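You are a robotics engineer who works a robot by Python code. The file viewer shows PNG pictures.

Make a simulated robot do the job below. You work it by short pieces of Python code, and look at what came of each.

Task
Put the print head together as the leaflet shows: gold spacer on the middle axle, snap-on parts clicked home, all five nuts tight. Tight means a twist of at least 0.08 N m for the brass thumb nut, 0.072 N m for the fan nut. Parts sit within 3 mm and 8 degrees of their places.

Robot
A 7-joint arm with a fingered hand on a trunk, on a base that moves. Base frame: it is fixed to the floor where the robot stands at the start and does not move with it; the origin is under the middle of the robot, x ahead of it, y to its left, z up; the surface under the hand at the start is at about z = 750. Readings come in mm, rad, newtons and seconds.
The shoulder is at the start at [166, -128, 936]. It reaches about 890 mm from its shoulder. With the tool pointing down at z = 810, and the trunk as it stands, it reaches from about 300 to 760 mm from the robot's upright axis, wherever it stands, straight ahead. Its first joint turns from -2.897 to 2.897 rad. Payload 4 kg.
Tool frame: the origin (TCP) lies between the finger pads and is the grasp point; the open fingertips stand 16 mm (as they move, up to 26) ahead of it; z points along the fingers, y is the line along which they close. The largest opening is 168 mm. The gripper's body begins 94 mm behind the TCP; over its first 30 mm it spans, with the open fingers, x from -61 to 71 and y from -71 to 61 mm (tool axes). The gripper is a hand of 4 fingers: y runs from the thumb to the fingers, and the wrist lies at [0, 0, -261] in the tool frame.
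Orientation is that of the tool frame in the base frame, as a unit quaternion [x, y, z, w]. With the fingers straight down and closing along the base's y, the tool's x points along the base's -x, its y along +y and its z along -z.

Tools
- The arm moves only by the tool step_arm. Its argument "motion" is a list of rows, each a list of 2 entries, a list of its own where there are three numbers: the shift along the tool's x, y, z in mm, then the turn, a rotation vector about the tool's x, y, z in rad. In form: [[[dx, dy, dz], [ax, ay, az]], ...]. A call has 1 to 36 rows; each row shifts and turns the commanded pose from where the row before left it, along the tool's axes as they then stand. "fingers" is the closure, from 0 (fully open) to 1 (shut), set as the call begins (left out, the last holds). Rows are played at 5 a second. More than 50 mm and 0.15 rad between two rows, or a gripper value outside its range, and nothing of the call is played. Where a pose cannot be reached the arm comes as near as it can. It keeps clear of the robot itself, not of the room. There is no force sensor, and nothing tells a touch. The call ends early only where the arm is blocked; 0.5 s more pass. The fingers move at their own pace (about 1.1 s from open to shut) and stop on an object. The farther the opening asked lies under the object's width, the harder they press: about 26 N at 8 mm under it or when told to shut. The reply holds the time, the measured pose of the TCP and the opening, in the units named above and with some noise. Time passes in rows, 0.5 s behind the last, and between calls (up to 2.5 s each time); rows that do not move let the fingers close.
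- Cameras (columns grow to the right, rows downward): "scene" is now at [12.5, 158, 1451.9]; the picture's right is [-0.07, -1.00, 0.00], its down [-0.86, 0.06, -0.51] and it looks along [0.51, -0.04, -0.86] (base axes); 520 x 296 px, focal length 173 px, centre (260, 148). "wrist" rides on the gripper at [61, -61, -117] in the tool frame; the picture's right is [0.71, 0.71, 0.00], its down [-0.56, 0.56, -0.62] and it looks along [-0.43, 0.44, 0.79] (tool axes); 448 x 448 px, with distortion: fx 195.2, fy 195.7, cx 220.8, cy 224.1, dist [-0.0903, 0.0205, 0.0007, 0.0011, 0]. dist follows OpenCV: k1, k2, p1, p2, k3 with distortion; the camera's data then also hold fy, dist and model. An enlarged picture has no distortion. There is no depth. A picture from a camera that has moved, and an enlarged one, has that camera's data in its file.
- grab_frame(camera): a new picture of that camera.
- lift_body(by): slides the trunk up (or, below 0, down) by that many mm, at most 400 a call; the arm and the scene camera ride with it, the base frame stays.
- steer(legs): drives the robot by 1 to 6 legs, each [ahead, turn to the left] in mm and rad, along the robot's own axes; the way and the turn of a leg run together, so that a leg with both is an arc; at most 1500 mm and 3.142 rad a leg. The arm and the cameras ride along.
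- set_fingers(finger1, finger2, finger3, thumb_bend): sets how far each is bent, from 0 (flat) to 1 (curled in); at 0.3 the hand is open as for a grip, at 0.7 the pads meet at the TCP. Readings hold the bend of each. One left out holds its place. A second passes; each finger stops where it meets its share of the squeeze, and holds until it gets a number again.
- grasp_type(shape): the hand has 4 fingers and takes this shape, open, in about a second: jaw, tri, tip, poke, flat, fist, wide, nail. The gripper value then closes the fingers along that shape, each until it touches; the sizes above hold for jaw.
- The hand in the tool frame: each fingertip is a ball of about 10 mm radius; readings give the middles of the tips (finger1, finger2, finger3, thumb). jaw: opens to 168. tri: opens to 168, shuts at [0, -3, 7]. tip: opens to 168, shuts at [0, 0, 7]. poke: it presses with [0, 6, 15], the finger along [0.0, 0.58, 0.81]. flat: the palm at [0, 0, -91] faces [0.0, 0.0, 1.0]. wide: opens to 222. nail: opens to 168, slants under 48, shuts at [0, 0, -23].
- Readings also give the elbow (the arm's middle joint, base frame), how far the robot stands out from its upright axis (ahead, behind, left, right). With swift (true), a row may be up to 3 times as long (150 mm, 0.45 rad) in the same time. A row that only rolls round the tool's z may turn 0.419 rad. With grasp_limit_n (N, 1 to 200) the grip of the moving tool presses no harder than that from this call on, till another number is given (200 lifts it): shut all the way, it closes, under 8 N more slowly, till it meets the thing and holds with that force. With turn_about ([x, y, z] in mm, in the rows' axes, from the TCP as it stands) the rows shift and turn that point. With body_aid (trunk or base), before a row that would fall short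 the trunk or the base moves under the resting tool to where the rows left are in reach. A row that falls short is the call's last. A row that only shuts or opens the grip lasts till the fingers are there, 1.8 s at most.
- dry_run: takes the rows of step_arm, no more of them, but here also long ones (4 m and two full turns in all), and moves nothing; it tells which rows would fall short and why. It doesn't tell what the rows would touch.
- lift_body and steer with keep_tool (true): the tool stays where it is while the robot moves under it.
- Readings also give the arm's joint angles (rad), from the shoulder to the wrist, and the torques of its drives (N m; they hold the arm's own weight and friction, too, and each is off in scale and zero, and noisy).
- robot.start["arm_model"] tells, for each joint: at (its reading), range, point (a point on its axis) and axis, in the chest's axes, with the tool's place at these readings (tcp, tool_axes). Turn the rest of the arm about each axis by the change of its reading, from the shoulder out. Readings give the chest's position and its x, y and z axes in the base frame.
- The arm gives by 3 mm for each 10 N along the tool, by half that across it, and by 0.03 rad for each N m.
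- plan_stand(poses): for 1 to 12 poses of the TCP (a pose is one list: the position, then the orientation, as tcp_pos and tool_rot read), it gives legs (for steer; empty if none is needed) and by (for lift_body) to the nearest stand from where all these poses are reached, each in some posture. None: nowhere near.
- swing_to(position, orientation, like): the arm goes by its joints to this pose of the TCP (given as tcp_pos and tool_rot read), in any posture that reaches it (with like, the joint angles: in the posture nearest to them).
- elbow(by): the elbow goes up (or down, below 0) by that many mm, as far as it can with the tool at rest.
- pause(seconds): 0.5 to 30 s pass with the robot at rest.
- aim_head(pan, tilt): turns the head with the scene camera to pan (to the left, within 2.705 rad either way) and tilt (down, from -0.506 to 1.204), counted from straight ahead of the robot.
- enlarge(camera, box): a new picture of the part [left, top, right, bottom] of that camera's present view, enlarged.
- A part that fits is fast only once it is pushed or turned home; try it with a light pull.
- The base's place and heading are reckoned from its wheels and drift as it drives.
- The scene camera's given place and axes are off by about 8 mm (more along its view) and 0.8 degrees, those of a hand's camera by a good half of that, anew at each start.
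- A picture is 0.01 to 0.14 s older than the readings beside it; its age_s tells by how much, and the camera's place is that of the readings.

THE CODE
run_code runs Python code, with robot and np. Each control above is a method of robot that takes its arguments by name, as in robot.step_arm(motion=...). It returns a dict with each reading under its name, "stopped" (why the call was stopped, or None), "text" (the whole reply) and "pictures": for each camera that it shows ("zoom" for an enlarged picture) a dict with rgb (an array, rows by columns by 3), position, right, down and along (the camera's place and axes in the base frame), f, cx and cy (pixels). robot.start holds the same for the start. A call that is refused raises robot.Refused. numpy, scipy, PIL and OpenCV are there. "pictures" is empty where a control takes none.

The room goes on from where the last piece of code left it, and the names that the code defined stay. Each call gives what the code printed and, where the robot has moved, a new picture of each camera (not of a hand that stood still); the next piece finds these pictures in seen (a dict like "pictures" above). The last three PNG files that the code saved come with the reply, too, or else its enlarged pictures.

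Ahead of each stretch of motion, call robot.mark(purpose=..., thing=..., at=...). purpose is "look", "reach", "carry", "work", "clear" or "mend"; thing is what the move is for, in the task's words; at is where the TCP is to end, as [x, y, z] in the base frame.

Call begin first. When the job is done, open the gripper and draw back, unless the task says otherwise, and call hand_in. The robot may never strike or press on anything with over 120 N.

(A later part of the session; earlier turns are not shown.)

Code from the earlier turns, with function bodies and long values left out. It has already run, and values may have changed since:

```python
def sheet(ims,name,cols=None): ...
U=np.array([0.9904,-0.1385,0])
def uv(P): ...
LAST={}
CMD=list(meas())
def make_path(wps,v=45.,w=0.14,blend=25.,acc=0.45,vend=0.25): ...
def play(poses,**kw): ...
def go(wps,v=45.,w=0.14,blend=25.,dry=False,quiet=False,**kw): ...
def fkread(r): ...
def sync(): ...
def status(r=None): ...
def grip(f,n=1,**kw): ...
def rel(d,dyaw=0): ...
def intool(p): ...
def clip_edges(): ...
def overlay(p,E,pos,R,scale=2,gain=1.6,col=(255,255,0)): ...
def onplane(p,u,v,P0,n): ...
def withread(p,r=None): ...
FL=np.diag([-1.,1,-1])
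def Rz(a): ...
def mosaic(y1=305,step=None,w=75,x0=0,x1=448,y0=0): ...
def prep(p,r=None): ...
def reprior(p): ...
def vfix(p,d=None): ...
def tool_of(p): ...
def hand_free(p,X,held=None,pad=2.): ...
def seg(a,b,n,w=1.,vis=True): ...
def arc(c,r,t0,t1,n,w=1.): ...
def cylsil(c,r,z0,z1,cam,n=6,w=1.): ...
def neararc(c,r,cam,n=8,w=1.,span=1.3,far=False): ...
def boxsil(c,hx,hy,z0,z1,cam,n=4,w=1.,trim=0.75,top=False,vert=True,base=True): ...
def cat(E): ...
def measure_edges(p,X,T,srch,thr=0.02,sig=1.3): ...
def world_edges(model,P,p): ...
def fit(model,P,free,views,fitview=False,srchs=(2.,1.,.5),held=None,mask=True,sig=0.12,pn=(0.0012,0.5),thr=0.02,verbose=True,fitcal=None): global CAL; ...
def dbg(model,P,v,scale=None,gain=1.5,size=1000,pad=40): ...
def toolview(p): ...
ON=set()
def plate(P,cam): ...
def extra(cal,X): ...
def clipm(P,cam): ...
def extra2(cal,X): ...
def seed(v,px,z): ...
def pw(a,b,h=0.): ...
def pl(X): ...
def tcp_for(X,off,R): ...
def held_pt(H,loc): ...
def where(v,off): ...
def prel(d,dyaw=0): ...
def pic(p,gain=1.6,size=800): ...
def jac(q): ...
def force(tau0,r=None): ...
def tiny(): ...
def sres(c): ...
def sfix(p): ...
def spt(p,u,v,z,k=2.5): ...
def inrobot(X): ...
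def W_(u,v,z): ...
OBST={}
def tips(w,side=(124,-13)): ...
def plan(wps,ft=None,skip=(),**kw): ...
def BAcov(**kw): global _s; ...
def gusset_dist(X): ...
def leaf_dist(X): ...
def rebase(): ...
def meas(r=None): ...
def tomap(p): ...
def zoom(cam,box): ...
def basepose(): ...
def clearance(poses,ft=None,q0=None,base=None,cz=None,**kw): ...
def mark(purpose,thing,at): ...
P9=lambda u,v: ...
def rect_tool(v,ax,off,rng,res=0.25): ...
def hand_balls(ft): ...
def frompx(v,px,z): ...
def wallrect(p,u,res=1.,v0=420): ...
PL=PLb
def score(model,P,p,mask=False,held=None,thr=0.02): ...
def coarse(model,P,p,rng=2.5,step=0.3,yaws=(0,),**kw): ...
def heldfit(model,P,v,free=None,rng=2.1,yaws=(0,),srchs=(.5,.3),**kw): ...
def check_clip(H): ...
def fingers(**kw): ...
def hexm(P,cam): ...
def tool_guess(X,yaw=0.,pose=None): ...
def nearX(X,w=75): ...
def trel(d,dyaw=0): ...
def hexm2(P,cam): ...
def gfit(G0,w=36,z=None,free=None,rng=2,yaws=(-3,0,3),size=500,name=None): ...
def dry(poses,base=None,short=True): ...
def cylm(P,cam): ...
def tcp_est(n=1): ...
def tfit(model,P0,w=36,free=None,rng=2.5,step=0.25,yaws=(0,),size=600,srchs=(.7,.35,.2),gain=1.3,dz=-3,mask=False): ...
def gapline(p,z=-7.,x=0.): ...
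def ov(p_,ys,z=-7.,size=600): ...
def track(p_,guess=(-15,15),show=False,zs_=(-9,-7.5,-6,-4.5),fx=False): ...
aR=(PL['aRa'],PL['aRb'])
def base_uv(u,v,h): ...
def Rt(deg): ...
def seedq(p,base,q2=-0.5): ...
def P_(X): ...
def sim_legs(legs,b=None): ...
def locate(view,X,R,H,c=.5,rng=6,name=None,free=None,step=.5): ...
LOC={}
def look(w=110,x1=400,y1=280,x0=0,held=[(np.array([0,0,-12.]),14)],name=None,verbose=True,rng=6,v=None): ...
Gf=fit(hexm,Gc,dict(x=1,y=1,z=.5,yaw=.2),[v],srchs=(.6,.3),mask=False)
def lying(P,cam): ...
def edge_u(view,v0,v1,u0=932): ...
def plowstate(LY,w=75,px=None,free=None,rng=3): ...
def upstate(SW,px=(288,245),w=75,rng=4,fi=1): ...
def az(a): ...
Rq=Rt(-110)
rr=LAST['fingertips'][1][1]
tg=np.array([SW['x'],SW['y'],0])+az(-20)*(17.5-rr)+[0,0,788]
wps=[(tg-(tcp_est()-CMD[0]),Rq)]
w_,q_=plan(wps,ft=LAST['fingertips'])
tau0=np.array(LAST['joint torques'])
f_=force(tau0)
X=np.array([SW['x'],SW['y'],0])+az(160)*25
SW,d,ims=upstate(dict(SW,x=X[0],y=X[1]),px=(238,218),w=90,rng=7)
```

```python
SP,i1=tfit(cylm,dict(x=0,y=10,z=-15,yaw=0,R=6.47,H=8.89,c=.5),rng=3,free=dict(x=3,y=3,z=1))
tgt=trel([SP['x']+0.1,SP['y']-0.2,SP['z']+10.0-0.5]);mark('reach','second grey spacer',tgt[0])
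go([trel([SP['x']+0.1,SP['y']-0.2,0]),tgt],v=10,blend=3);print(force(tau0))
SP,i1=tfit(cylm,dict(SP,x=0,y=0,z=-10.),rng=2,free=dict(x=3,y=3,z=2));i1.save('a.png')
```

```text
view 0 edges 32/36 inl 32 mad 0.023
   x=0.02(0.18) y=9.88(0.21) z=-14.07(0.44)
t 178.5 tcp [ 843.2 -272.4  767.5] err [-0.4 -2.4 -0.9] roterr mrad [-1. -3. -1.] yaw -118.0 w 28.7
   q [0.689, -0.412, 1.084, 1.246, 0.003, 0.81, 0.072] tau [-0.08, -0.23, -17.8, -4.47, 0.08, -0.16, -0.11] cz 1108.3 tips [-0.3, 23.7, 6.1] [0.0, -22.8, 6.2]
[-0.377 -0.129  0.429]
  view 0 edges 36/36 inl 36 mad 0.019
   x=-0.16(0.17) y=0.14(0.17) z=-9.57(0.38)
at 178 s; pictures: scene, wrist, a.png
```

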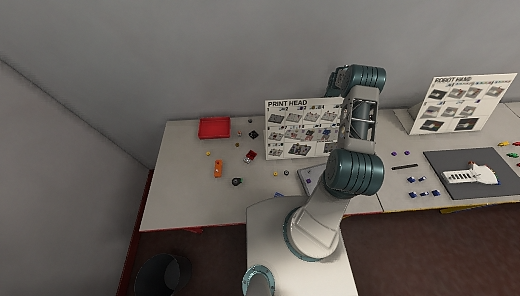

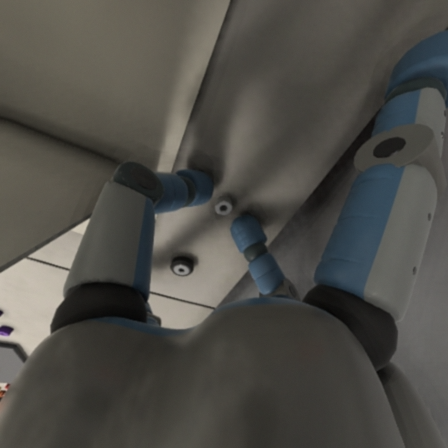

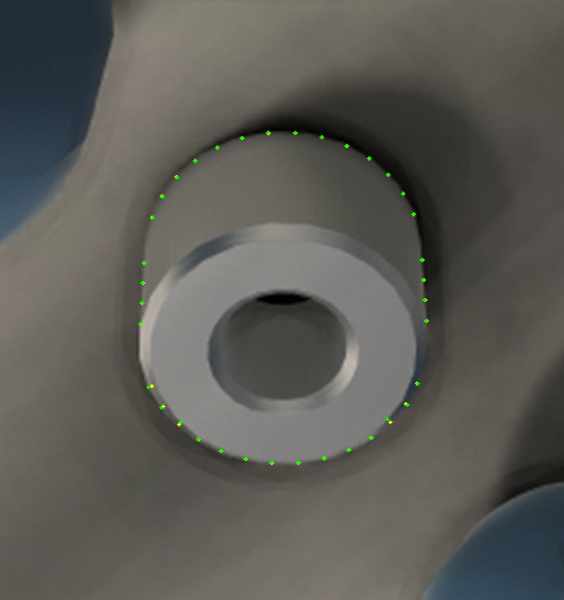

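```python
mark('work','second grey spacer',CMD[0])
grip(1.0,7,grasp_limit_n=1);print(force(tau0),LAST['fingertips'])
SPa,i1=tfit(cylm,SP,rng=1.5,free=dict(x=3,y=3));print(track(nearX([0,0,-8],64),(-14,15)))
P0=dict(tool_guess(np.array([LOC['wheel3']['x'],LOC['wheel3']['y'],761]),pose=(tcp_est(),meas()[1])));print(P0)
zW=nearX([P0['x'],P0['y'],P0['z']-4],40)
sheet([i1,pic(zW,size=700,gain=2.2)],'a.png')
```

```text
t 180.1 tcp [ 843.1 -272.6  767.5] err [-0.5 -2.6 -0.9] roterr mrad [-1. -3. -1.] yaw -118.0 w 11.0
   q [0.689, -0.414, 1.082, 1.248, 0.003, 0.806, 0.072] tau [-0.01, -0.27, -17.2, -4.54, -0.1, 0.07, -0.02] cz 1108.3 tips [0.3, 13.8, 7.3] [0.4, -14.6, 5.8]
[-0.871  0.572  0.375] [[119.4, 0.5, -10.3], [0.3, 13.8, 7.3], [-122.3, 0.6, -10.7], [0.4, -14.6, 5.8]]
  view 0 edges 25/36 inl 24 mad 0.028
   x=-0.44(0.04) y=-0.53(0.05)
[(np.float64(-15.03), np.float64(-7.07), np.float64(-0.7), 60), (np.float64(15.01), np.float64(-8.02), np.float64(2.6), 42)]
{'x': np.float64(70.84443821032325), 'y': np.float64(21.271139611546232), 'z': np.float64(-6.668190531344638), 'yaw': np.float64(2.0593823796328032), 'rx': 0, 'ry': 0}
at 180 s; pictures: scene, wrist, a.png
```

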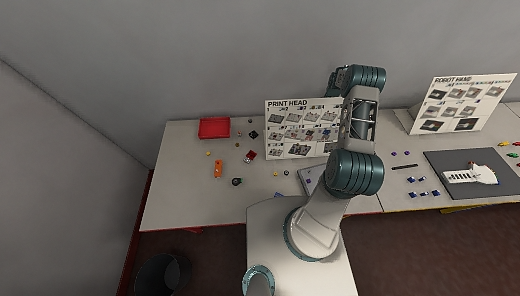

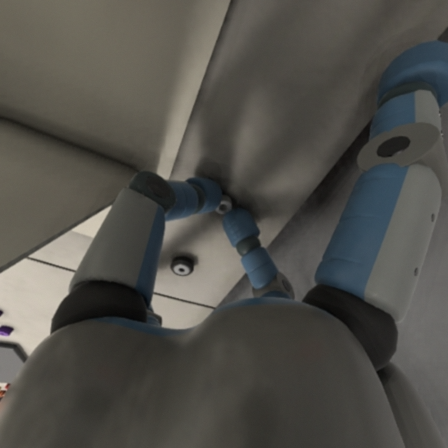

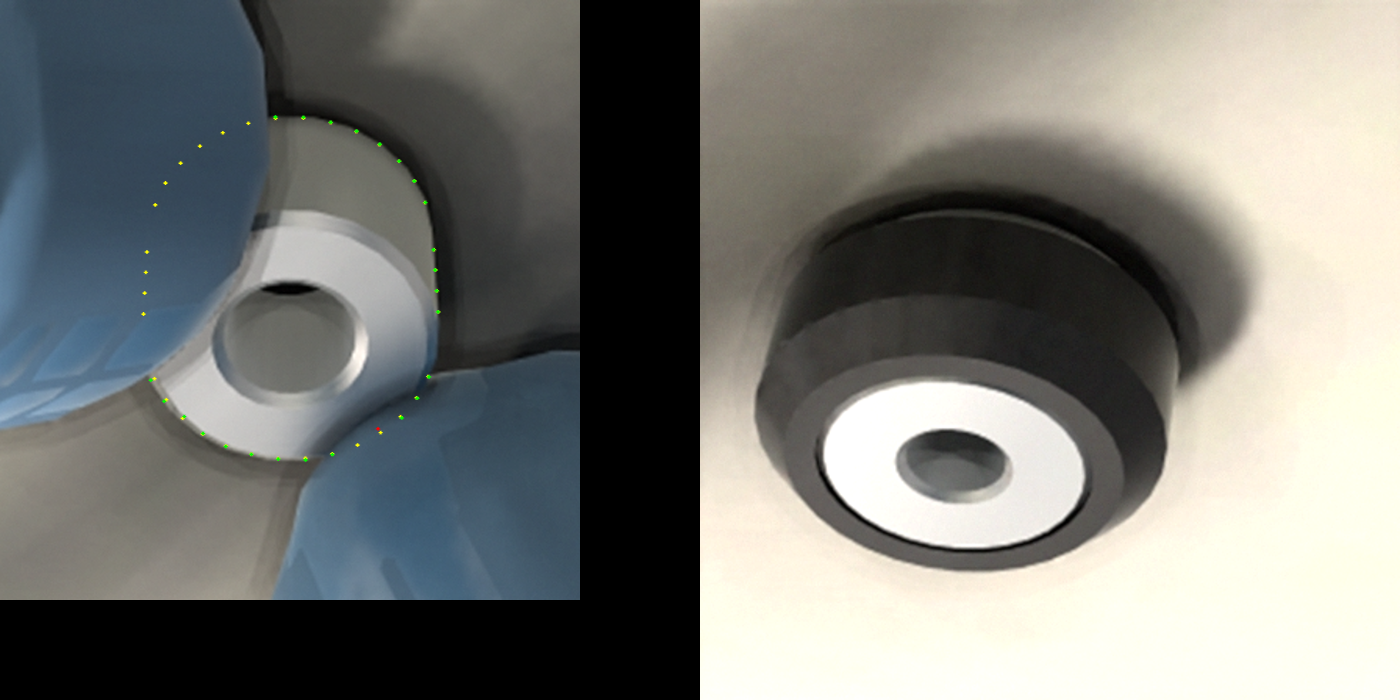

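```python
def hubm(P,cam): return [arc((0,0,0),P['Rh'],0,2*np.pi,28)]
def wheelm(P,cam):
    return [arc((0,0,0),7.6,0,2*np.pi,24),neararc((0,0,0),9.75,cam,n=8,span=.8,far=True)]+cylsil((0,0),12,-8.5,-2.5,cam,n=4)
WT,iw=tfit(wheelm,dict(P0,yaw=0),w=40,rng=3,free=dict(x=3,y=3,z=1))
play([rel([0,0,0])]*4,grasp_limit_n=1.3);print(LAST['fingertips'],track(nearX([0,0,-8],64),(-14,15)))
mark('carry','second grey spacer',CMD[0]+[0,0,4])
play([rel([0,0,.8]),rel([0,0,.8]),rel([0,0,1.6]),rel([0,0,4])]);print(force(tau0),LAST['fingertips'])
SPb,i2=tfit(cylm,SPa,rng=2.5,free=dict(x=3,y=3));print(track(nearX([0,0,-8],64),(-14,15)))
sheet([iw,i2],'a.png')
```

```text
view 0 edges 13/40 inl 12 mad 0.051
   x=69.38(0.58) y=18.27(0.36) z=-5.50(0.54)
[[119.3, 0.1, -9.1], [0.3, 13.8, 7.3], [-120.6, -0.7, -9.6], [0.4, -14.6, 5.8]] [(np.float64(-15.01), np.float64(-7.08), np.float64(-0.8), 62), (np.float64(14.99), np.float64(-8.01), np.float64(2.6), 43)]
[-0.857  0.476  1.901] [[119.3, 0.1, -9.1], [0.3, 13.8, 7.3], [-120.6, -0.7, -9.6], [0.4, -14.6, 5.8]]
  view 0 edges 24/36 inl 24 mad 0.030
   x=-0.46(0.04) y=-0.66(0.05)
[(np.float64(-15.05), np.float64(-7.08), np.float64(-0.8), 62), (np.float64(14.99), np.float64(-7.96), np.float64(1.4), 43)]
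at 182 s; pictures: scene, wrist, a.png
```

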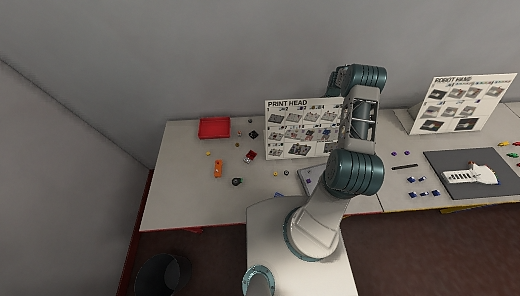

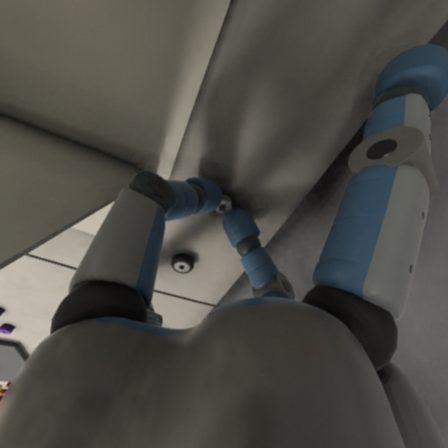

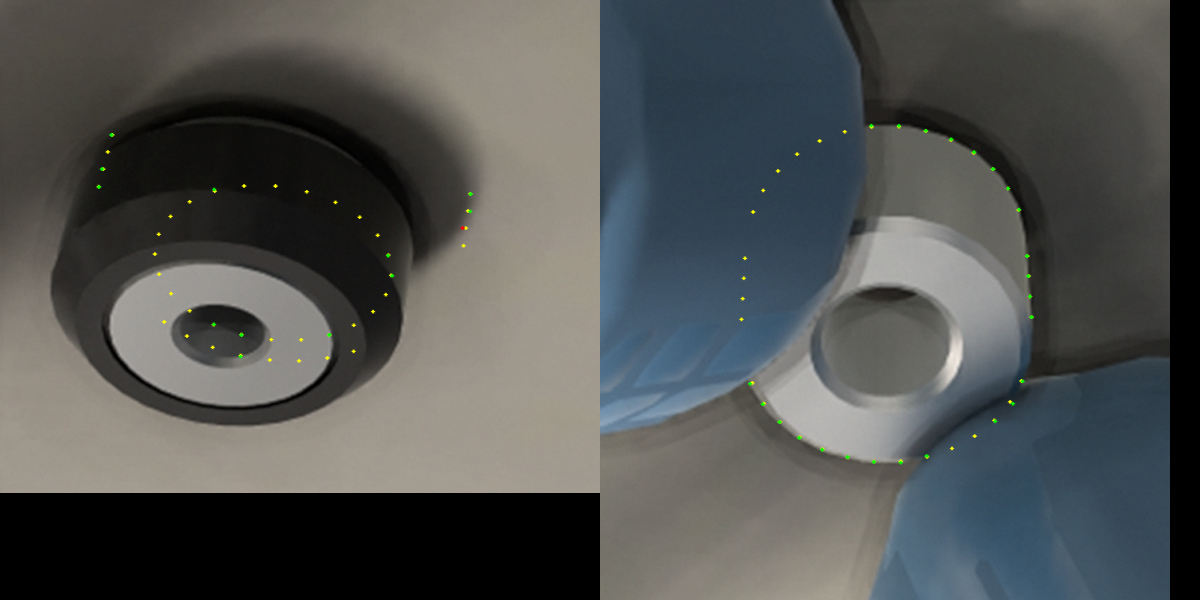

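```python
P0=dict(tool_guess(np.array([LOC['wheel3']['x'],LOC['wheel3']['y'],761]),pose=(tcp_est(),meas()[1])),yaw=0);print(P0)
WT,iw=tfit(wheelm,dict(P0,x=P0['x']+4,y=P0['y']+1),w=44,rng=8,step=.5,free=dict(x=3,y=3,z=1.5))
t_,R_=tcp_est(),meas()[1];Xw=t_+R_@FL@np.array([WT['x'],WT['y'],WT['z']]);print(uv(Xw),uv(t_));iw.save('a.png')
```

```text
{'x': np.float64(71.18101108937854), 'y': np.float64(21.181329760035947), 'z': np.float64(-10.599786360587041), 'yaw': 0, 'rx': 0, 'ry': 0}
  view 0 edges 40/40 inl 39 mad 0.019
   x=81.78(0.37) y=22.69(0.22) z=-12.79(0.34)
[ 866.772 -236.985  758.808] [ 873.287 -152.366  771.59 ]
at 182 s; pictures: a.png
```

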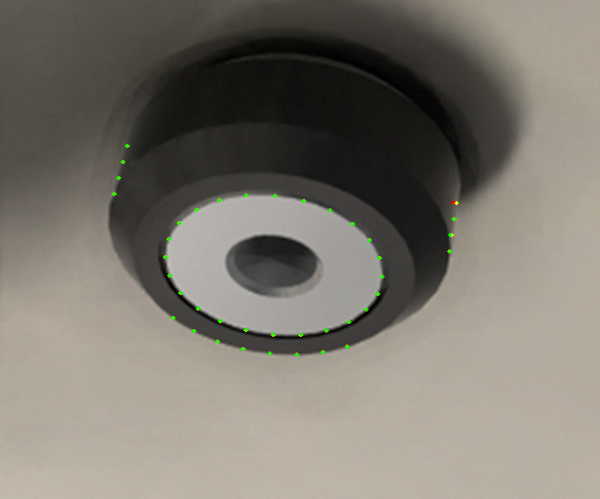

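```python
wps=[trel([2,0.5,11]),trel([73.6,22,11])]
w_,q_=plan(wps,ft=LAST['fingertips'],skip=('wheel3',),blend=6)
assert w_['arm-leaf'][0]>8 and w_['hand-leaf'][0]>5
mark('mend','second grey spacer',wps[-1][0])
go(wps,v=14,blend=6);tau0=np.array(LAST['joint torques'])
SPc,i2=tfit(cylm,SPb,rng=1.5,free=dict(x=3,y=3));pa=nearX([0,0,-14],64);print(track(pa,(-14,15)))
sheet([i2,pic(pa,size=600)],'a.png')
```

```text
clear {'ik': (-0.0, 8), 'arm-leaf': (23.7, 8), 'hand-leaf': (19.9, 2), 'wall': (14.3, 0), 'table': (7.7, 0)} q [ 0.73 -0.32  1.14  1.07 -0.    0.93 -0.06]
t 184.2 tcp [ 827.6 -347.5  781.6] err [-1.  -2.1 -1.8] roterr mrad [-1. -3.  1.] yaw -117.9 w 11.0
   q [0.719, -0.302, 1.138, 1.075, 0.002, 0.925, -0.068] tau [-0.46, -0.29, -18.53, -5.52, 0.05, 0.07, -0.1] cz 1108.3 tips [0.3, 13.8, 7.3] [0.4, -14.6, 5.8]
  view 0 edges 24/36 inl 24 mad 0.029
   x=-0.46(0.03) y=-0.70(0.05)
[(np.float64(-15.12), np.float64(-6.98), np.float64(-0.2), 62), (np.float64(14.96), np.float64(-7.87), np.float64(1.2), 44)]
at 184 s; pictures: scene, wrist, a.png
```

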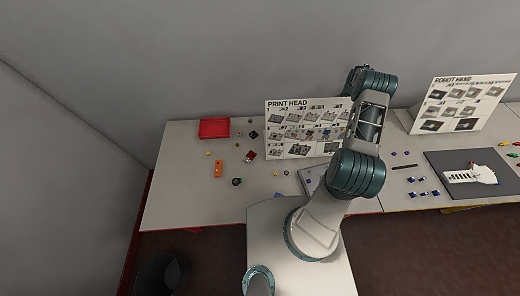

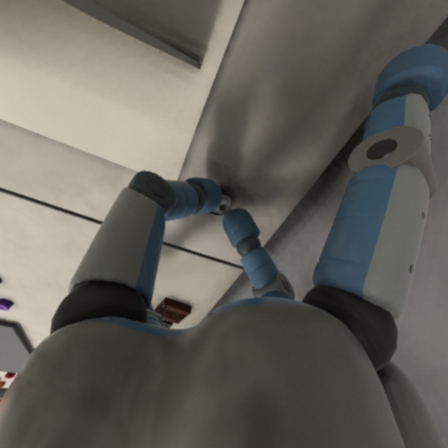

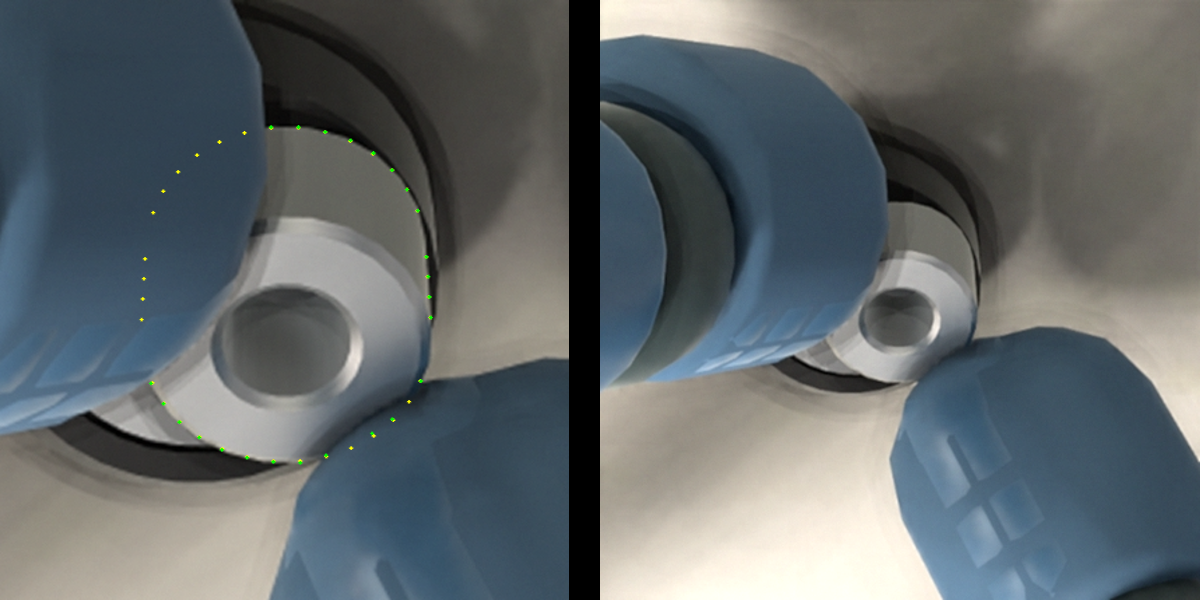

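```python
go([rel([0,0,-5.3])],v=3);print(force(tau0),LAST['fingertips'])
SPd,i2=tfit(cylm,dict(SPc,z=SPc['z']+2),rng=2.5,free=dict(x=3,y=3,z=1));pa=nearX([0,0,-14],64);print(track(pa,(-14,15)))
sheet([i2,pic(pa,size=600)],'a.png')
```

```text
t 185.4 tcp [ 828.3 -346.6  776.7] err [-0.3 -1.2 -1.4] roterr mrad [-1. -3.  1.] yaw -117.9 w 11.1
   q [0.716, -0.298, 1.15, 1.07, 0.003, 0.918, -0.068] tau [0.08, -0.34, -17.73, -4.64, -0.04, -0.15, -0.05] cz 1108.3 tips [-0.1, 14.0, 6.0] [0.4, -14.6, 5.8]
[ 0.551 -0.362 -2.769] [[119.3, 0.1, -9.1], [-0.1, 14.0, 6.0], [-120.6, -0.7, -9.6], [0.4, -14.6, 5.8]]
  view 0 edges 24/36 inl 24 mad 0.020
   x=-0.78(0.20) y=-1.00(0.23) z=-7.43(0.45)
[(np.float64(-15.03), np.float64(-6.97), np.float64(-0.2), 64), (np.float64(14.91), np.float64(-7.86), np.float64(1.0), 37)]
at 185 s; pictures: scene, wrist, a.png
```

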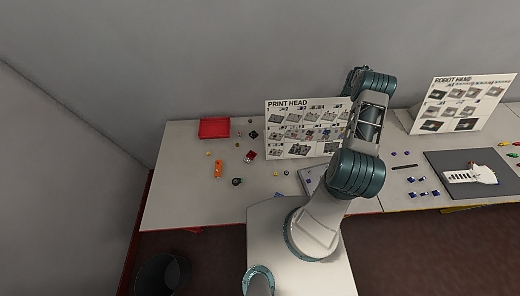

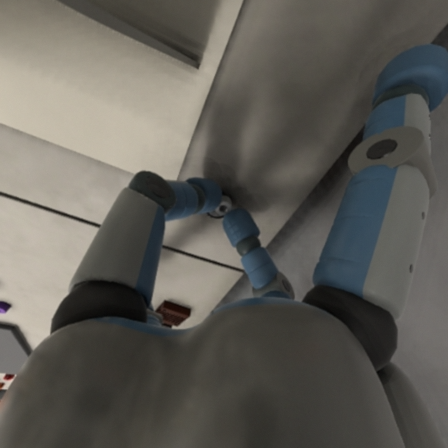

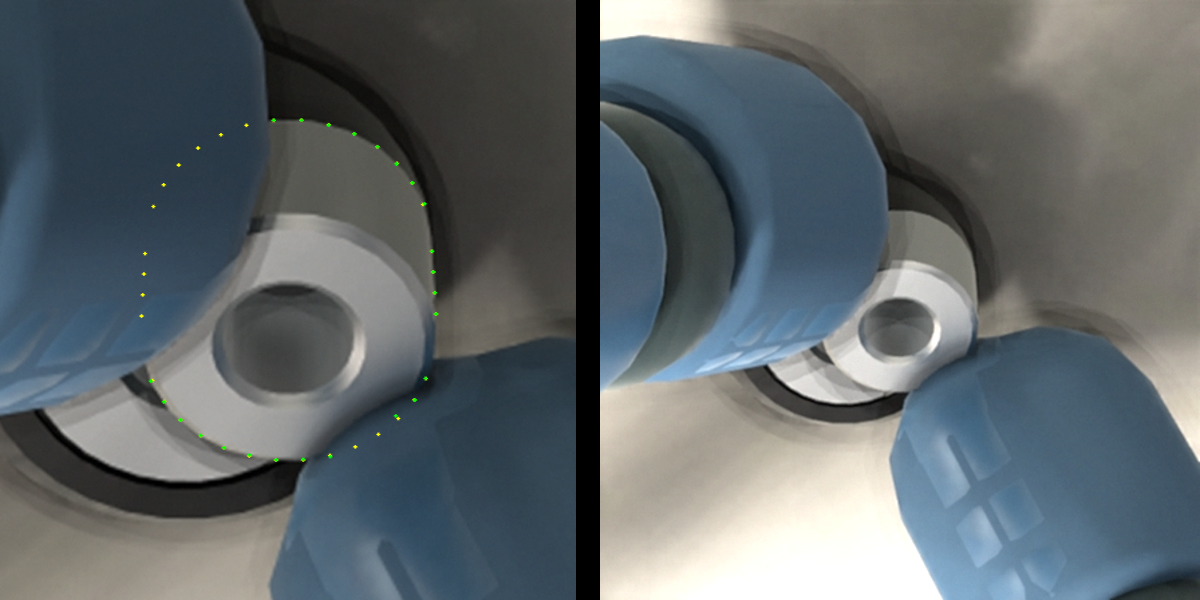

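```python
go([rel([0,0,-2.0])],v=3);print(force(tau0),LAST['fingertips'])
SPe,i2=tfit(cylm,dict(SPd,z=SPd['z']+1),rng=2.,free=dict(x=3,y=3,z=1));pa=nearX([0,0,-14],64);print(track(pa,(-14,15)))
print('rise',(SPe['x']+SPe['y']-SPc['x']-SPc['y'])/0.93+SPe['z']-SPc['z'])
sheet([i2,pic(pa,size=600)],'a.png')
```

```text
t 186.0 tcp [ 828.2 -346.3  776.7] err [-0.4 -0.9  0.6] roterr mrad [-1. -3.  1.] yaw -117.9 w 11.3
   q [0.716, -0.298, 1.154, 1.068, 0.003, 0.916, -0.068] tau [-0.03, -0.35, -17.67, -4.66, -0.08, -0.16, -0.03] cz 1108.3 tips [-0.1, 14.0, 6.0] [0.4, -14.6, 5.8]
[ 0.669 -0.266 -2.879] [[119.3, 0.1, -9.1], [-0.1, 14.0, 6.0], [-120.6, -0.7, -9.6], [0.4, -14.6, 5.8]]
  view 0 edges 23/36 inl 23 mad 0.017
   x=-0.79(0.20) y=-1.01(0.23) z=-6.39(0.46)
[(np.float64(-15.24), np.float64(-6.72), np.float64(1.7), 68), (np.float64(14.98), np.float64(-7.89), np.float64(0.5), 39)]
rise 2.487475597470689
at 186 s; pictures: scene, wrist, a.png
```

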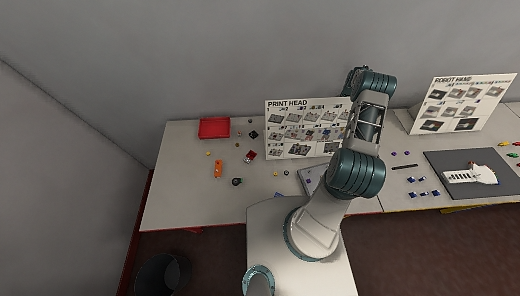

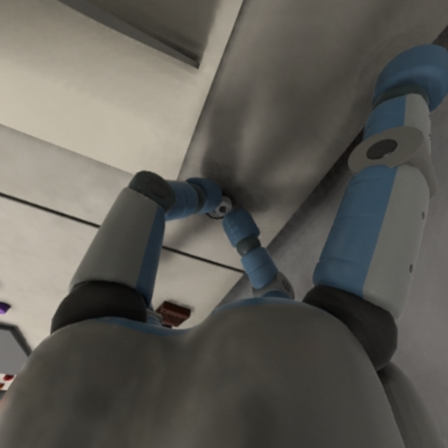

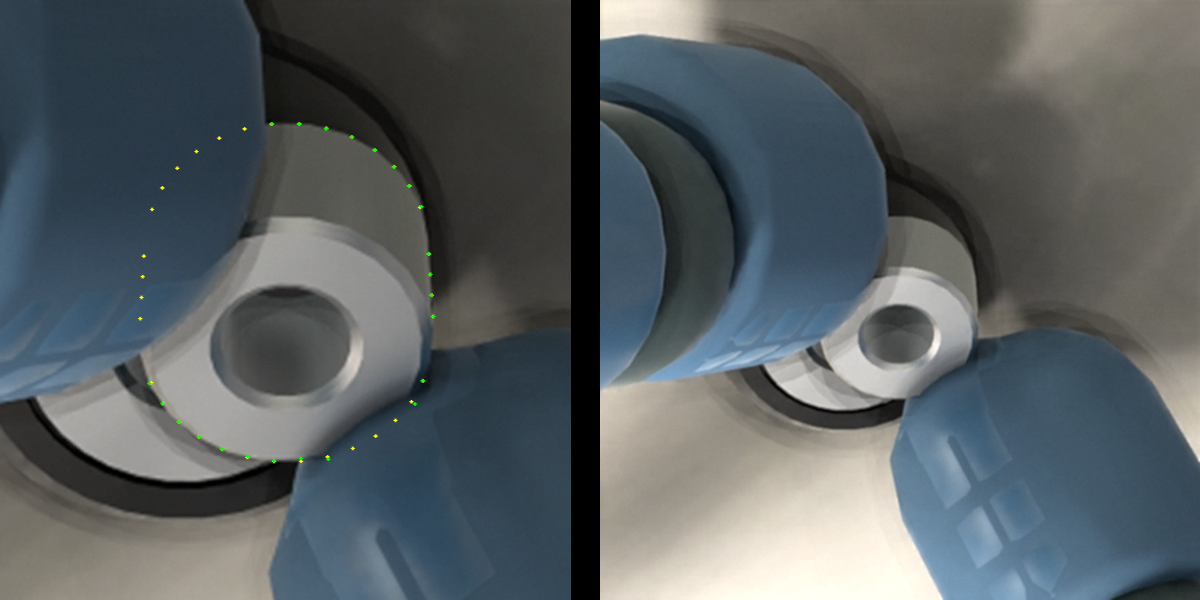

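```python
go([rel([0,0,-1.5])],v=3);print(force(tau0),LAST['fingertips'])
SPf,i1=tfit(cylm,dict(SPe,z=SPe['z']+1),rng=2.,free=dict(x=3,y=3,z=1))
print('rise',(SPf['x']+SPf['y']-SPc['x']-SPc['y'])/0.93+SPf['z']-SPc['z'])
mark('carry','second grey spacer',CMD[0]+[0,0,10])
go([rel([0,0,10])],v=6,grasp_limit_n=1.6)
SPg,i2=tfit(cylm,SPf,rng=2.,free=dict(x=3,y=3,z=1));print(track(nearX([0,0,-10],64),(-14,15)))
print('rise',(SPg['x']+SPg['y']-SPc['x']-SPc['y'])/0.93+SPg['z']-SPc['z'])
sheet([i1,i2],'a.png')
```

```text
t 186.5 tcp [ 826.4 -347.6  775.9] err [-2.2 -2.2  1.3] roterr mrad [-2. -4.  1.] yaw -117.9 w 11.4
   q [0.716, -0.297, 1.157, 1.066, 0.003, 0.913, -0.068] tau [0.1, -0.39, -17.4, -4.16, -0.05, -0.1, -0.04] cz 1108.4 tips [-0.1, 14.0, 6.0] [0.4, -14.6, 5.8]
[ 0.357 -0.198 -3.553] [[119.3, 0.1, -9.1], [-0.1, 14.0, 6.0], [-120.6, -0.7, -9.6], [0.4, -14.6, 5.8]]
  view 0 edges 23/36 inl 23 mad 0.017
   x=-0.71(0.20) y=-1.25(0.23) z=-5.30(0.45)
rise 3.412490839259463
t 187.6 tcp [ 827.  -347.7  783.8] err [-1.6 -2.3 -0.8] roterr mrad [-1. -3. -1.] yaw -118.0 w 10.8
   q [0.716, -0.298, 1.133, 1.079, 0.003, 0.927, -0.068] tau [-0.27, -0.43, -18.3, -4.77, -0.09, -0.14, -0.04] cz 1108.3 tips [-0.1, 14.0, 6.0] [0.0, -15.4, 7.2]
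  view 0 edges 21/36 inl 21 mad 0.016
   x=-0.87(0.21) y=-1.22(0.23) z=-5.64(0.47)
[(np.float64(-15.29), np.float64(-7.16), np.float64(0.6), 75), (np.float64(14.87), np.float64(-7.71), np.float64(1.0), 40)]
rise 2.920940664826138
at 188 s; pictures: scene, wrist, a.png
```

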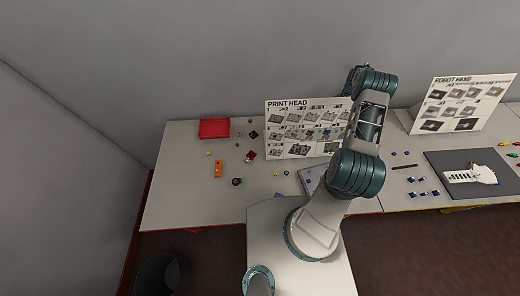

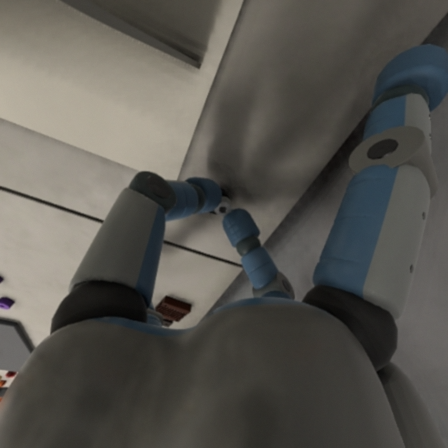

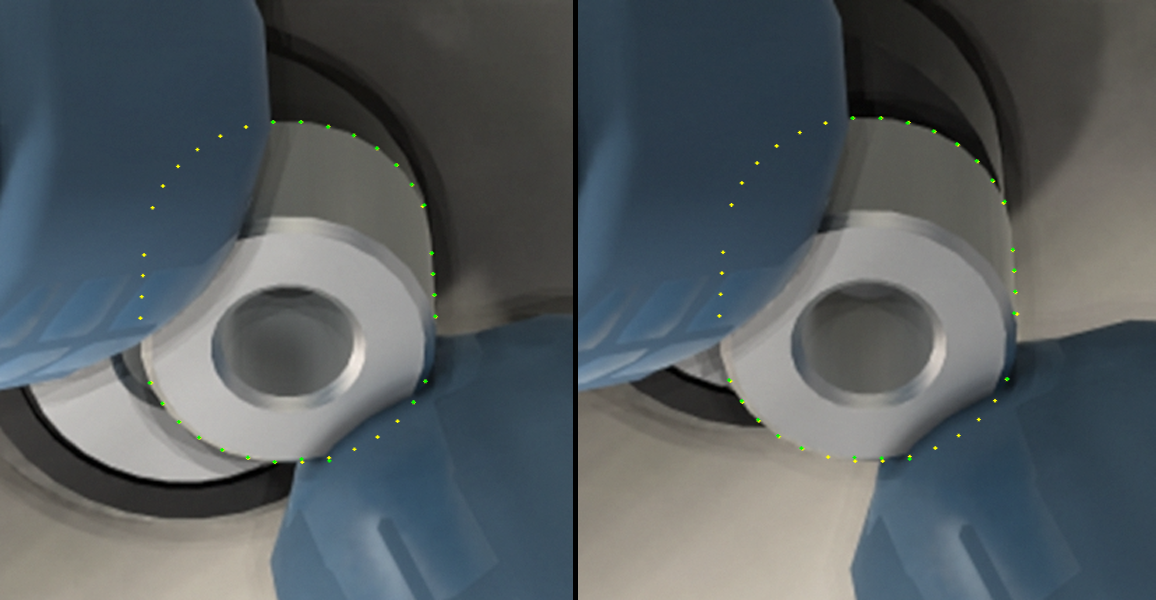

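```python
Xw=W_(867.1,-234.5,760.8);OBST['wheel3']=(Xw[0],Xw[1],12,761)
Rk=Rt(-113)
wps=[(W_(868,-195,885),Rk)]
w_,q_=plan(wps,ft=LAST['fingertips'],skip=('wheel3',))
mark('carry','second grey spacer',wps[-1][0])
go(wps,v=25)
SPh,i2=tfit(cylm,SPg,rng=1.5,free=dict(x=3,y=3));print(track(nearX([0,0,-10],64),(-14,15)),LAST['fingertips'])
i2.save('a.png')
```

```text
clear {'ik': (-0.0, 10), 'arm-leaf': (28.1, 0), 'hand-leaf': (22.5, 10), 'wall': (18.3, 10), 'table': (19.8, 0)} q [ 0.71 -0.35  0.86  1.21 -0.    1.07  0.04]
t 189.3 tcp [ 830.3 -315.   883. ] err [-2.4 -1.7 -2. ] roterr mrad [ 2.  4. -2.] yaw -121.1 w 10.8
   q [0.738, -0.386, 0.874, 1.19, 0.002, 1.079, 0.047] tau [-0.08, -0.64, -17.87, -5.14, -0.16, -0.07, 0.03] cz 1108.4 tips [-0.1, 14.0, 6.0] [0.0, -15.4, 7.2]
  view 0 edges 23/36 inl 23 mad 0.035
   x=-0.86(0.04) y=-1.20(0.06)
[(np.float64(-15.29), np.float64(-7.07), np.float64(0.4), 75), (np.float64(14.85), np.float64(-7.65), np.float64(0.6), 43)] [[116.5, -0.5, -7.0], [-0.1, 14.0, 6.0], [-121.0, 0.4, -9.4], [0.0, -15.4, 7.2]]
at 189 s; pictures: scene, wrist, a.png
```

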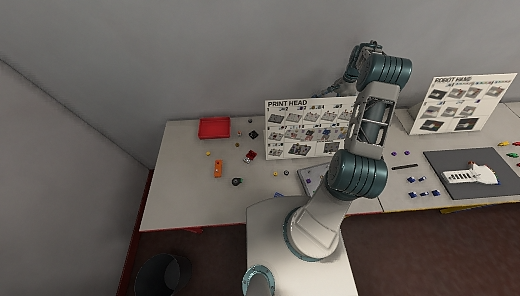

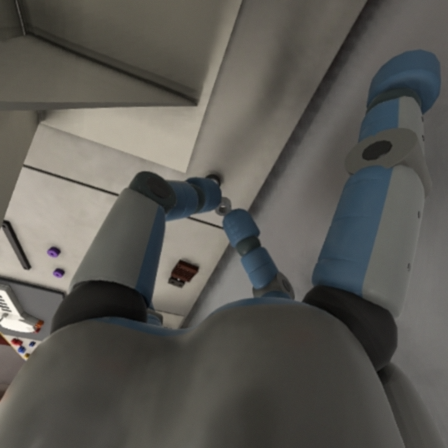

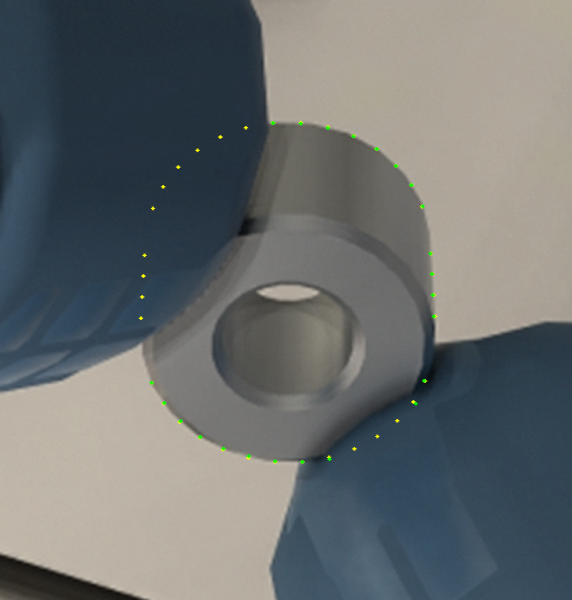

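```python
offS=np.array([-0.6,-0.95,-15.0]);EST=np.array([-0.4,-0.7,-1.1])
pg=tcp_for(pw(*aR,39),offS,Rk)-EST
wps=[(W_(872,-160,990),Rk),(W_(870,-150,1070),Rk),(W_(700,-130,1070),Rk),(pg+[0,0,40],Rk),(pg,Rk)]
w_,q_=plan(wps,ft=LAST['fingertips'],blend=30);print(dry(make_path(wps,v=30,blend=30)))
assert w_['hand-leaf'][0]>12 and w_['ik'][0]>-0.5
mark('carry','second grey spacer',pg)
go(wps,v=30,blend=30)
SPi,i2=tfit(cylm,SPh,rng=1.5,free=dict(x=3,y=3))
v=look(name='V13');d_=where(v,offS)-[*aR,0];print('spacer bottom rel axle',d_)
sheet([i2,dbg(plate,PL,v,size=900)],'a.png')
```

```text
clear {'ik': (-0.0, 54), 'arm-leaf': (108.5, 0), 'hand-leaf': (20.8, 1), 'wall': (16.7, 10), 'table': (59.3, 54), 'aR': (8.2, 54)} q [ 1.21 -1.06  0.27  2.56 -0.    0.31  0.25]
every row is in reach
t 194.4 tcp [ 545.2 -182.3  827.3] err [ 1.2 -1.3 -1.7] roterr mrad [-0.  4.  1.] yaw -120.9 w 10.8
   q [1.342, -1.229, 0.309, 2.475, 0.0, 0.361, 0.288] tau [-0.01, -0.33, -9.22, -2.44, -0.17, -0.08, -0.08] cz 1105.7 tips [-0.1, 14.0, 6.0] [0.0, -15.4, 7.2]
  view 0 edges 22/36 inl 22 mad 0.025
   x=-0.85(0.04) y=-1.06(0.06)
  view 0 edges 108/216 inl 108 mad 0.038 d [ 1.8 -6.2 -2. ] [ 0.53 -2.21 -2.3 ] sd [0.31 0.19 0.16]
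  tool in plate [ 41.41 -43.51  54.06] tilt mrad [-10.5   1.4] yaw -124.27 true-read [-0.8  3.1  0.7] true-CMD [ 0.4  1.8 -1. ]
spacer bottom rel axle [ 0.823  2.476 39.064]
at 194 s; pictures: scene, wrist, a.png
```

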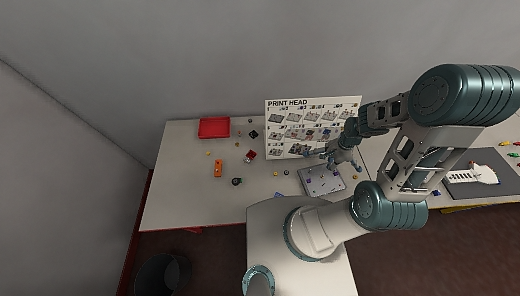

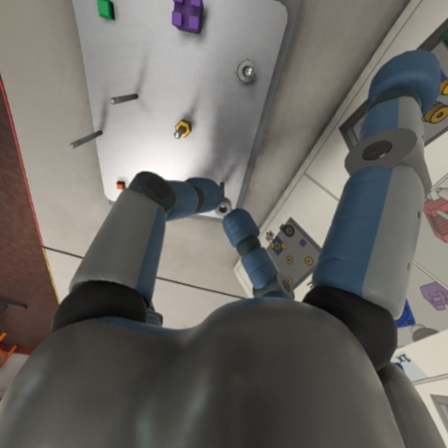

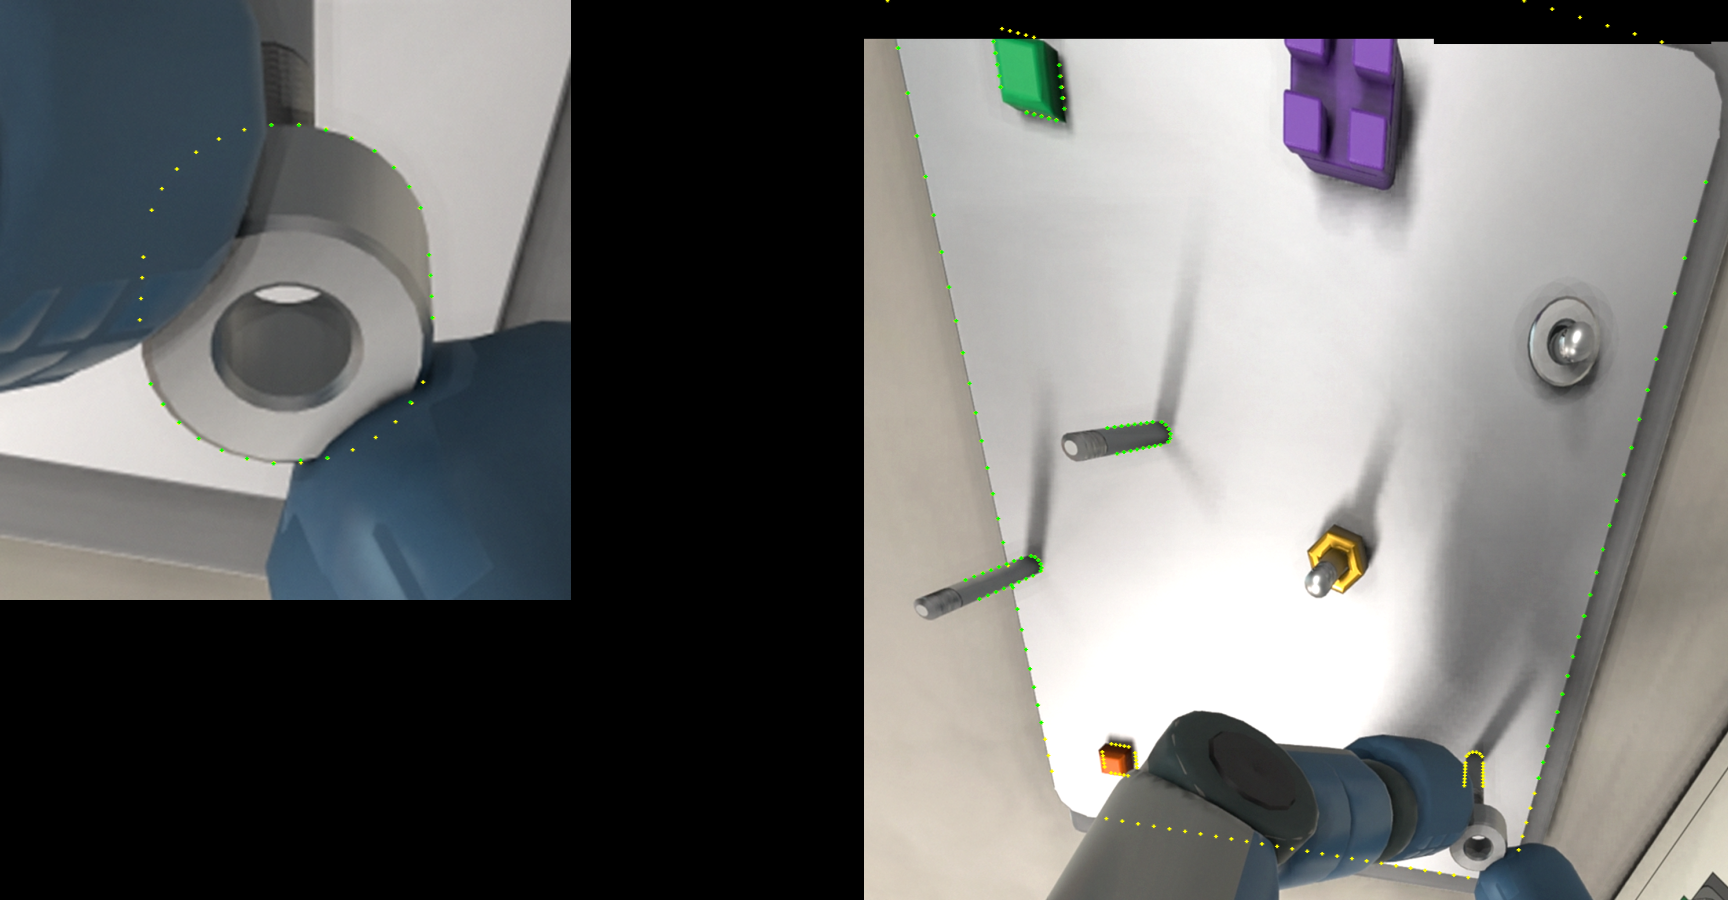

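```python
go([prel([-0.82,-2.45,-6])],v=6)
v=look(name='V14',rng=4,held=[(np.array([0,0,-10.]),8)]);d_=where(v,offS)-[*aR,0];print('spacer bottom rel axle',d_)
z=nearX([0,0,-25],50);z['d']=v['d'].copy();dbg(plate,PL,z,size=700,pad=250).save('a.png')
```

```text
t 195.5 tcp [ 545.3 -183.8  821. ] err [ 2.  -0.3 -2. ] roterr mrad [-0.  4.  1.] yaw -120.9 w 10.8
   q [1.466, -1.367, 0.386, 2.391, 0.0, 0.367, 0.302] tau [0.34, -0.02, -10.22, -2.4, -0.09, 0.0, -0.01] cz 1107.7 tips [-0.1, 14.0, 6.0] [0.0, -15.4, 7.2]
  view 0 edges 105/216 inl 105 mad 0.041 d [ 1.7 -5.6 -2.6] [ 0.88 -2.23 -1.73] sd [0.31 0.18 0.15]
  tool in plate [ 41.19 -45.45  47.95] tilt mrad [-9.8  1.4] yaw -124.21 true-read [-1.   2.7  0.9] true-CMD [ 1.   2.3 -1.2]
spacer bottom rel axle [ 0.61   0.535 32.953]
at 195 s; pictures: scene, wrist, a.png
```

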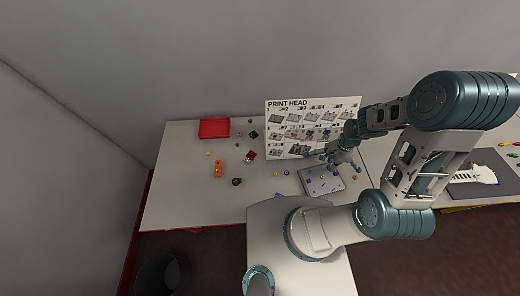

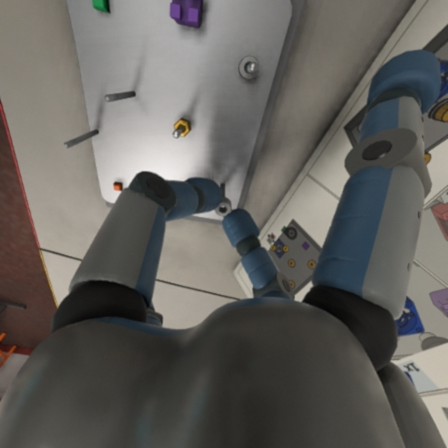

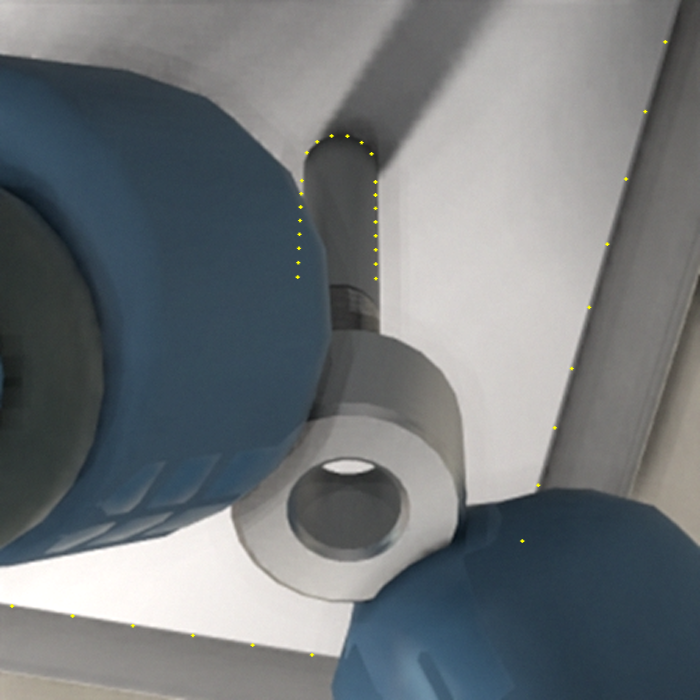

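```python
tau0=np.array(LAST['joint torques'])
tgt=prel([-0.6,-0.5,-28.5]);mark('carry','second grey spacer',tgt[0])
go([prel([-0.6,-0.5,-1]),prel([-0.6,-0.5,-10])],v=5,blend=1);print(force(tau0))
a1=nearX([0,0,-10],50)
sheet([pic(a1,size=500)],'a.png')
```

```text
t 196.5 tcp [ 542.2 -184.4  811.9] err [-0.5 -0.4 -1.1] roterr mrad [2. 4. 1.] yaw -120.9 w 9.9
   q [1.464, -1.36, 0.422, 2.393, 0.0, 0.33, 0.297] tau [0.16, -0.1, -9.91, -2.47, 0.0, -0.09, -0.09] cz 1107.7 tips [-0.4, 14.2, 7.0] [0.4, -14.2, 6.5]
[ 0.33  -0.313 -1.465]
at 197 s; pictures: scene, wrist, a.png
```

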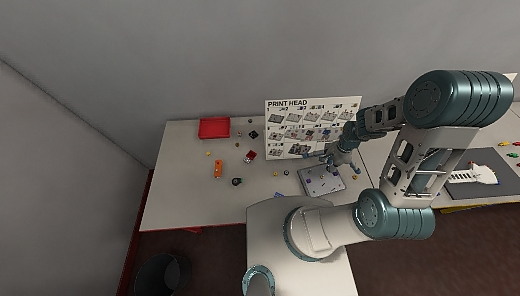

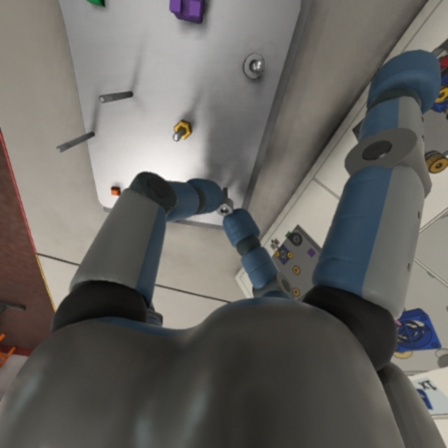

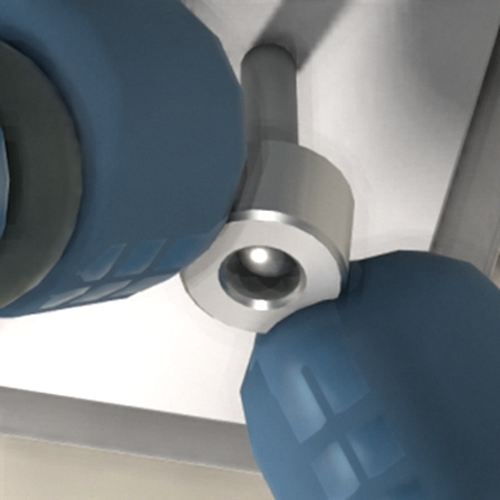

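```python
go([rel([0,0,-16])],v=10);print(force(tau0))
mark('clear','second grey spacer',CMD[0])
grip(0.80,1,grasp_limit_n=10)
a2=nearX([0,0,-12],50);pic(a2,size=500).save('a.png')
```

```text
t 197.6 tcp [ 542.3 -185.1  796.7] err [-0.4 -1.1 -0.3] roterr mrad [2. 4. 1.] yaw -120.9 w 10.5
   q [1.461, -1.353, 0.485, 2.386, 0.0, 0.274, 0.293] tau [-0.2, -0.35, -10.33, -2.14, 0.04, -0.16, -0.05] cz 1107.7 tips [0.6, 13.9, 5.9] [0.4, -14.2, 6.5]
[ 0.385 -0.347 -1.136]
t 198.9 tcp [ 542.4 -185.   796.9] err [-0.3 -1.  -0.1] roterr mrad [1. 3. 1.] yaw -120.9 w 33.7
   q [1.461, -1.353, 0.483, 2.386, 0.0, 0.274, 0.293] tau [0.14, -0.62, -10.36, -2.17, -0.07, -0.04, -0.06] cz 1107.7 tips [-0.2, 25.9, 6.7] [-0.2, -26.9, 6.2]
at 199 s; pictures: scene, wrist, a.png
```

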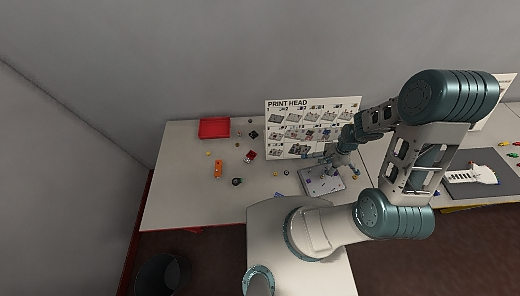

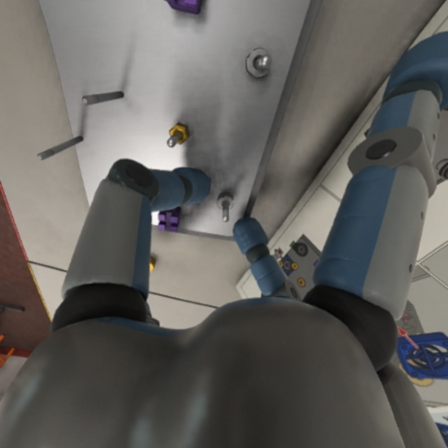

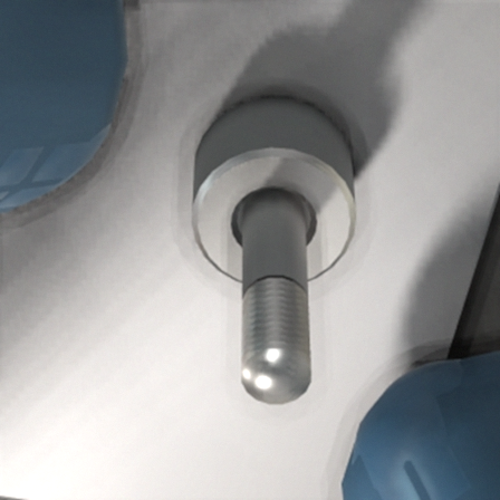

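```python
ON.add('aR')
v=look(name='V15',rng=4,held=None);TR=tool_of(v)[0]-v['read'][0]
t_,R_=tool_of(v);z=nearX(FL@R_.T@(pw(0,0,8)-t_),34);z['d']=v['d'].copy()
Gc=coarse(hexm,dict(Gf,H=8.7),vfix(z),rng=.6,step=.2,yaws=np.radians(np.arange(-10,10,2)))
Gf2=fit(hexm,Gc,dict(x=1,y=1,z=.5,yaw=.2),[z],srchs=(.5,.25),mask=False);print(pl(np.array([Gf2['x'],Gf2['y'],Gf2['z']])),np.degrees(Gf2['yaw']-PL['yaw']))
sheet([dbg(plate,PL,v,size=800),dbg(hexm,Gf2,z,size=600)],'a.png')
```

```text
view 0 edges 100/194 inl 100 mad 0.024 d [ 1.4 -3.4 -0.5] [ 0.49 -2.35 -1.92] sd [0.25 0.16 0.1 ]
  tool in plate [ 38.78 -47.    22.72] tilt mrad [-6.5  1.8] yaw -124.23 true-read [-0.4  2.2 -0.3] true-CMD [-0.7  1.2 -0.4]
  view 0 edges 42/46 inl 42 mad 0.027
   x=500.88(0.06) y=-138.12(0.09) z=783.37(0.33) yaw=-8.07(0.70)
[ 0.248 -0.082  9.465] -11.27816734238186
at 199 s; pictures: a.png
```

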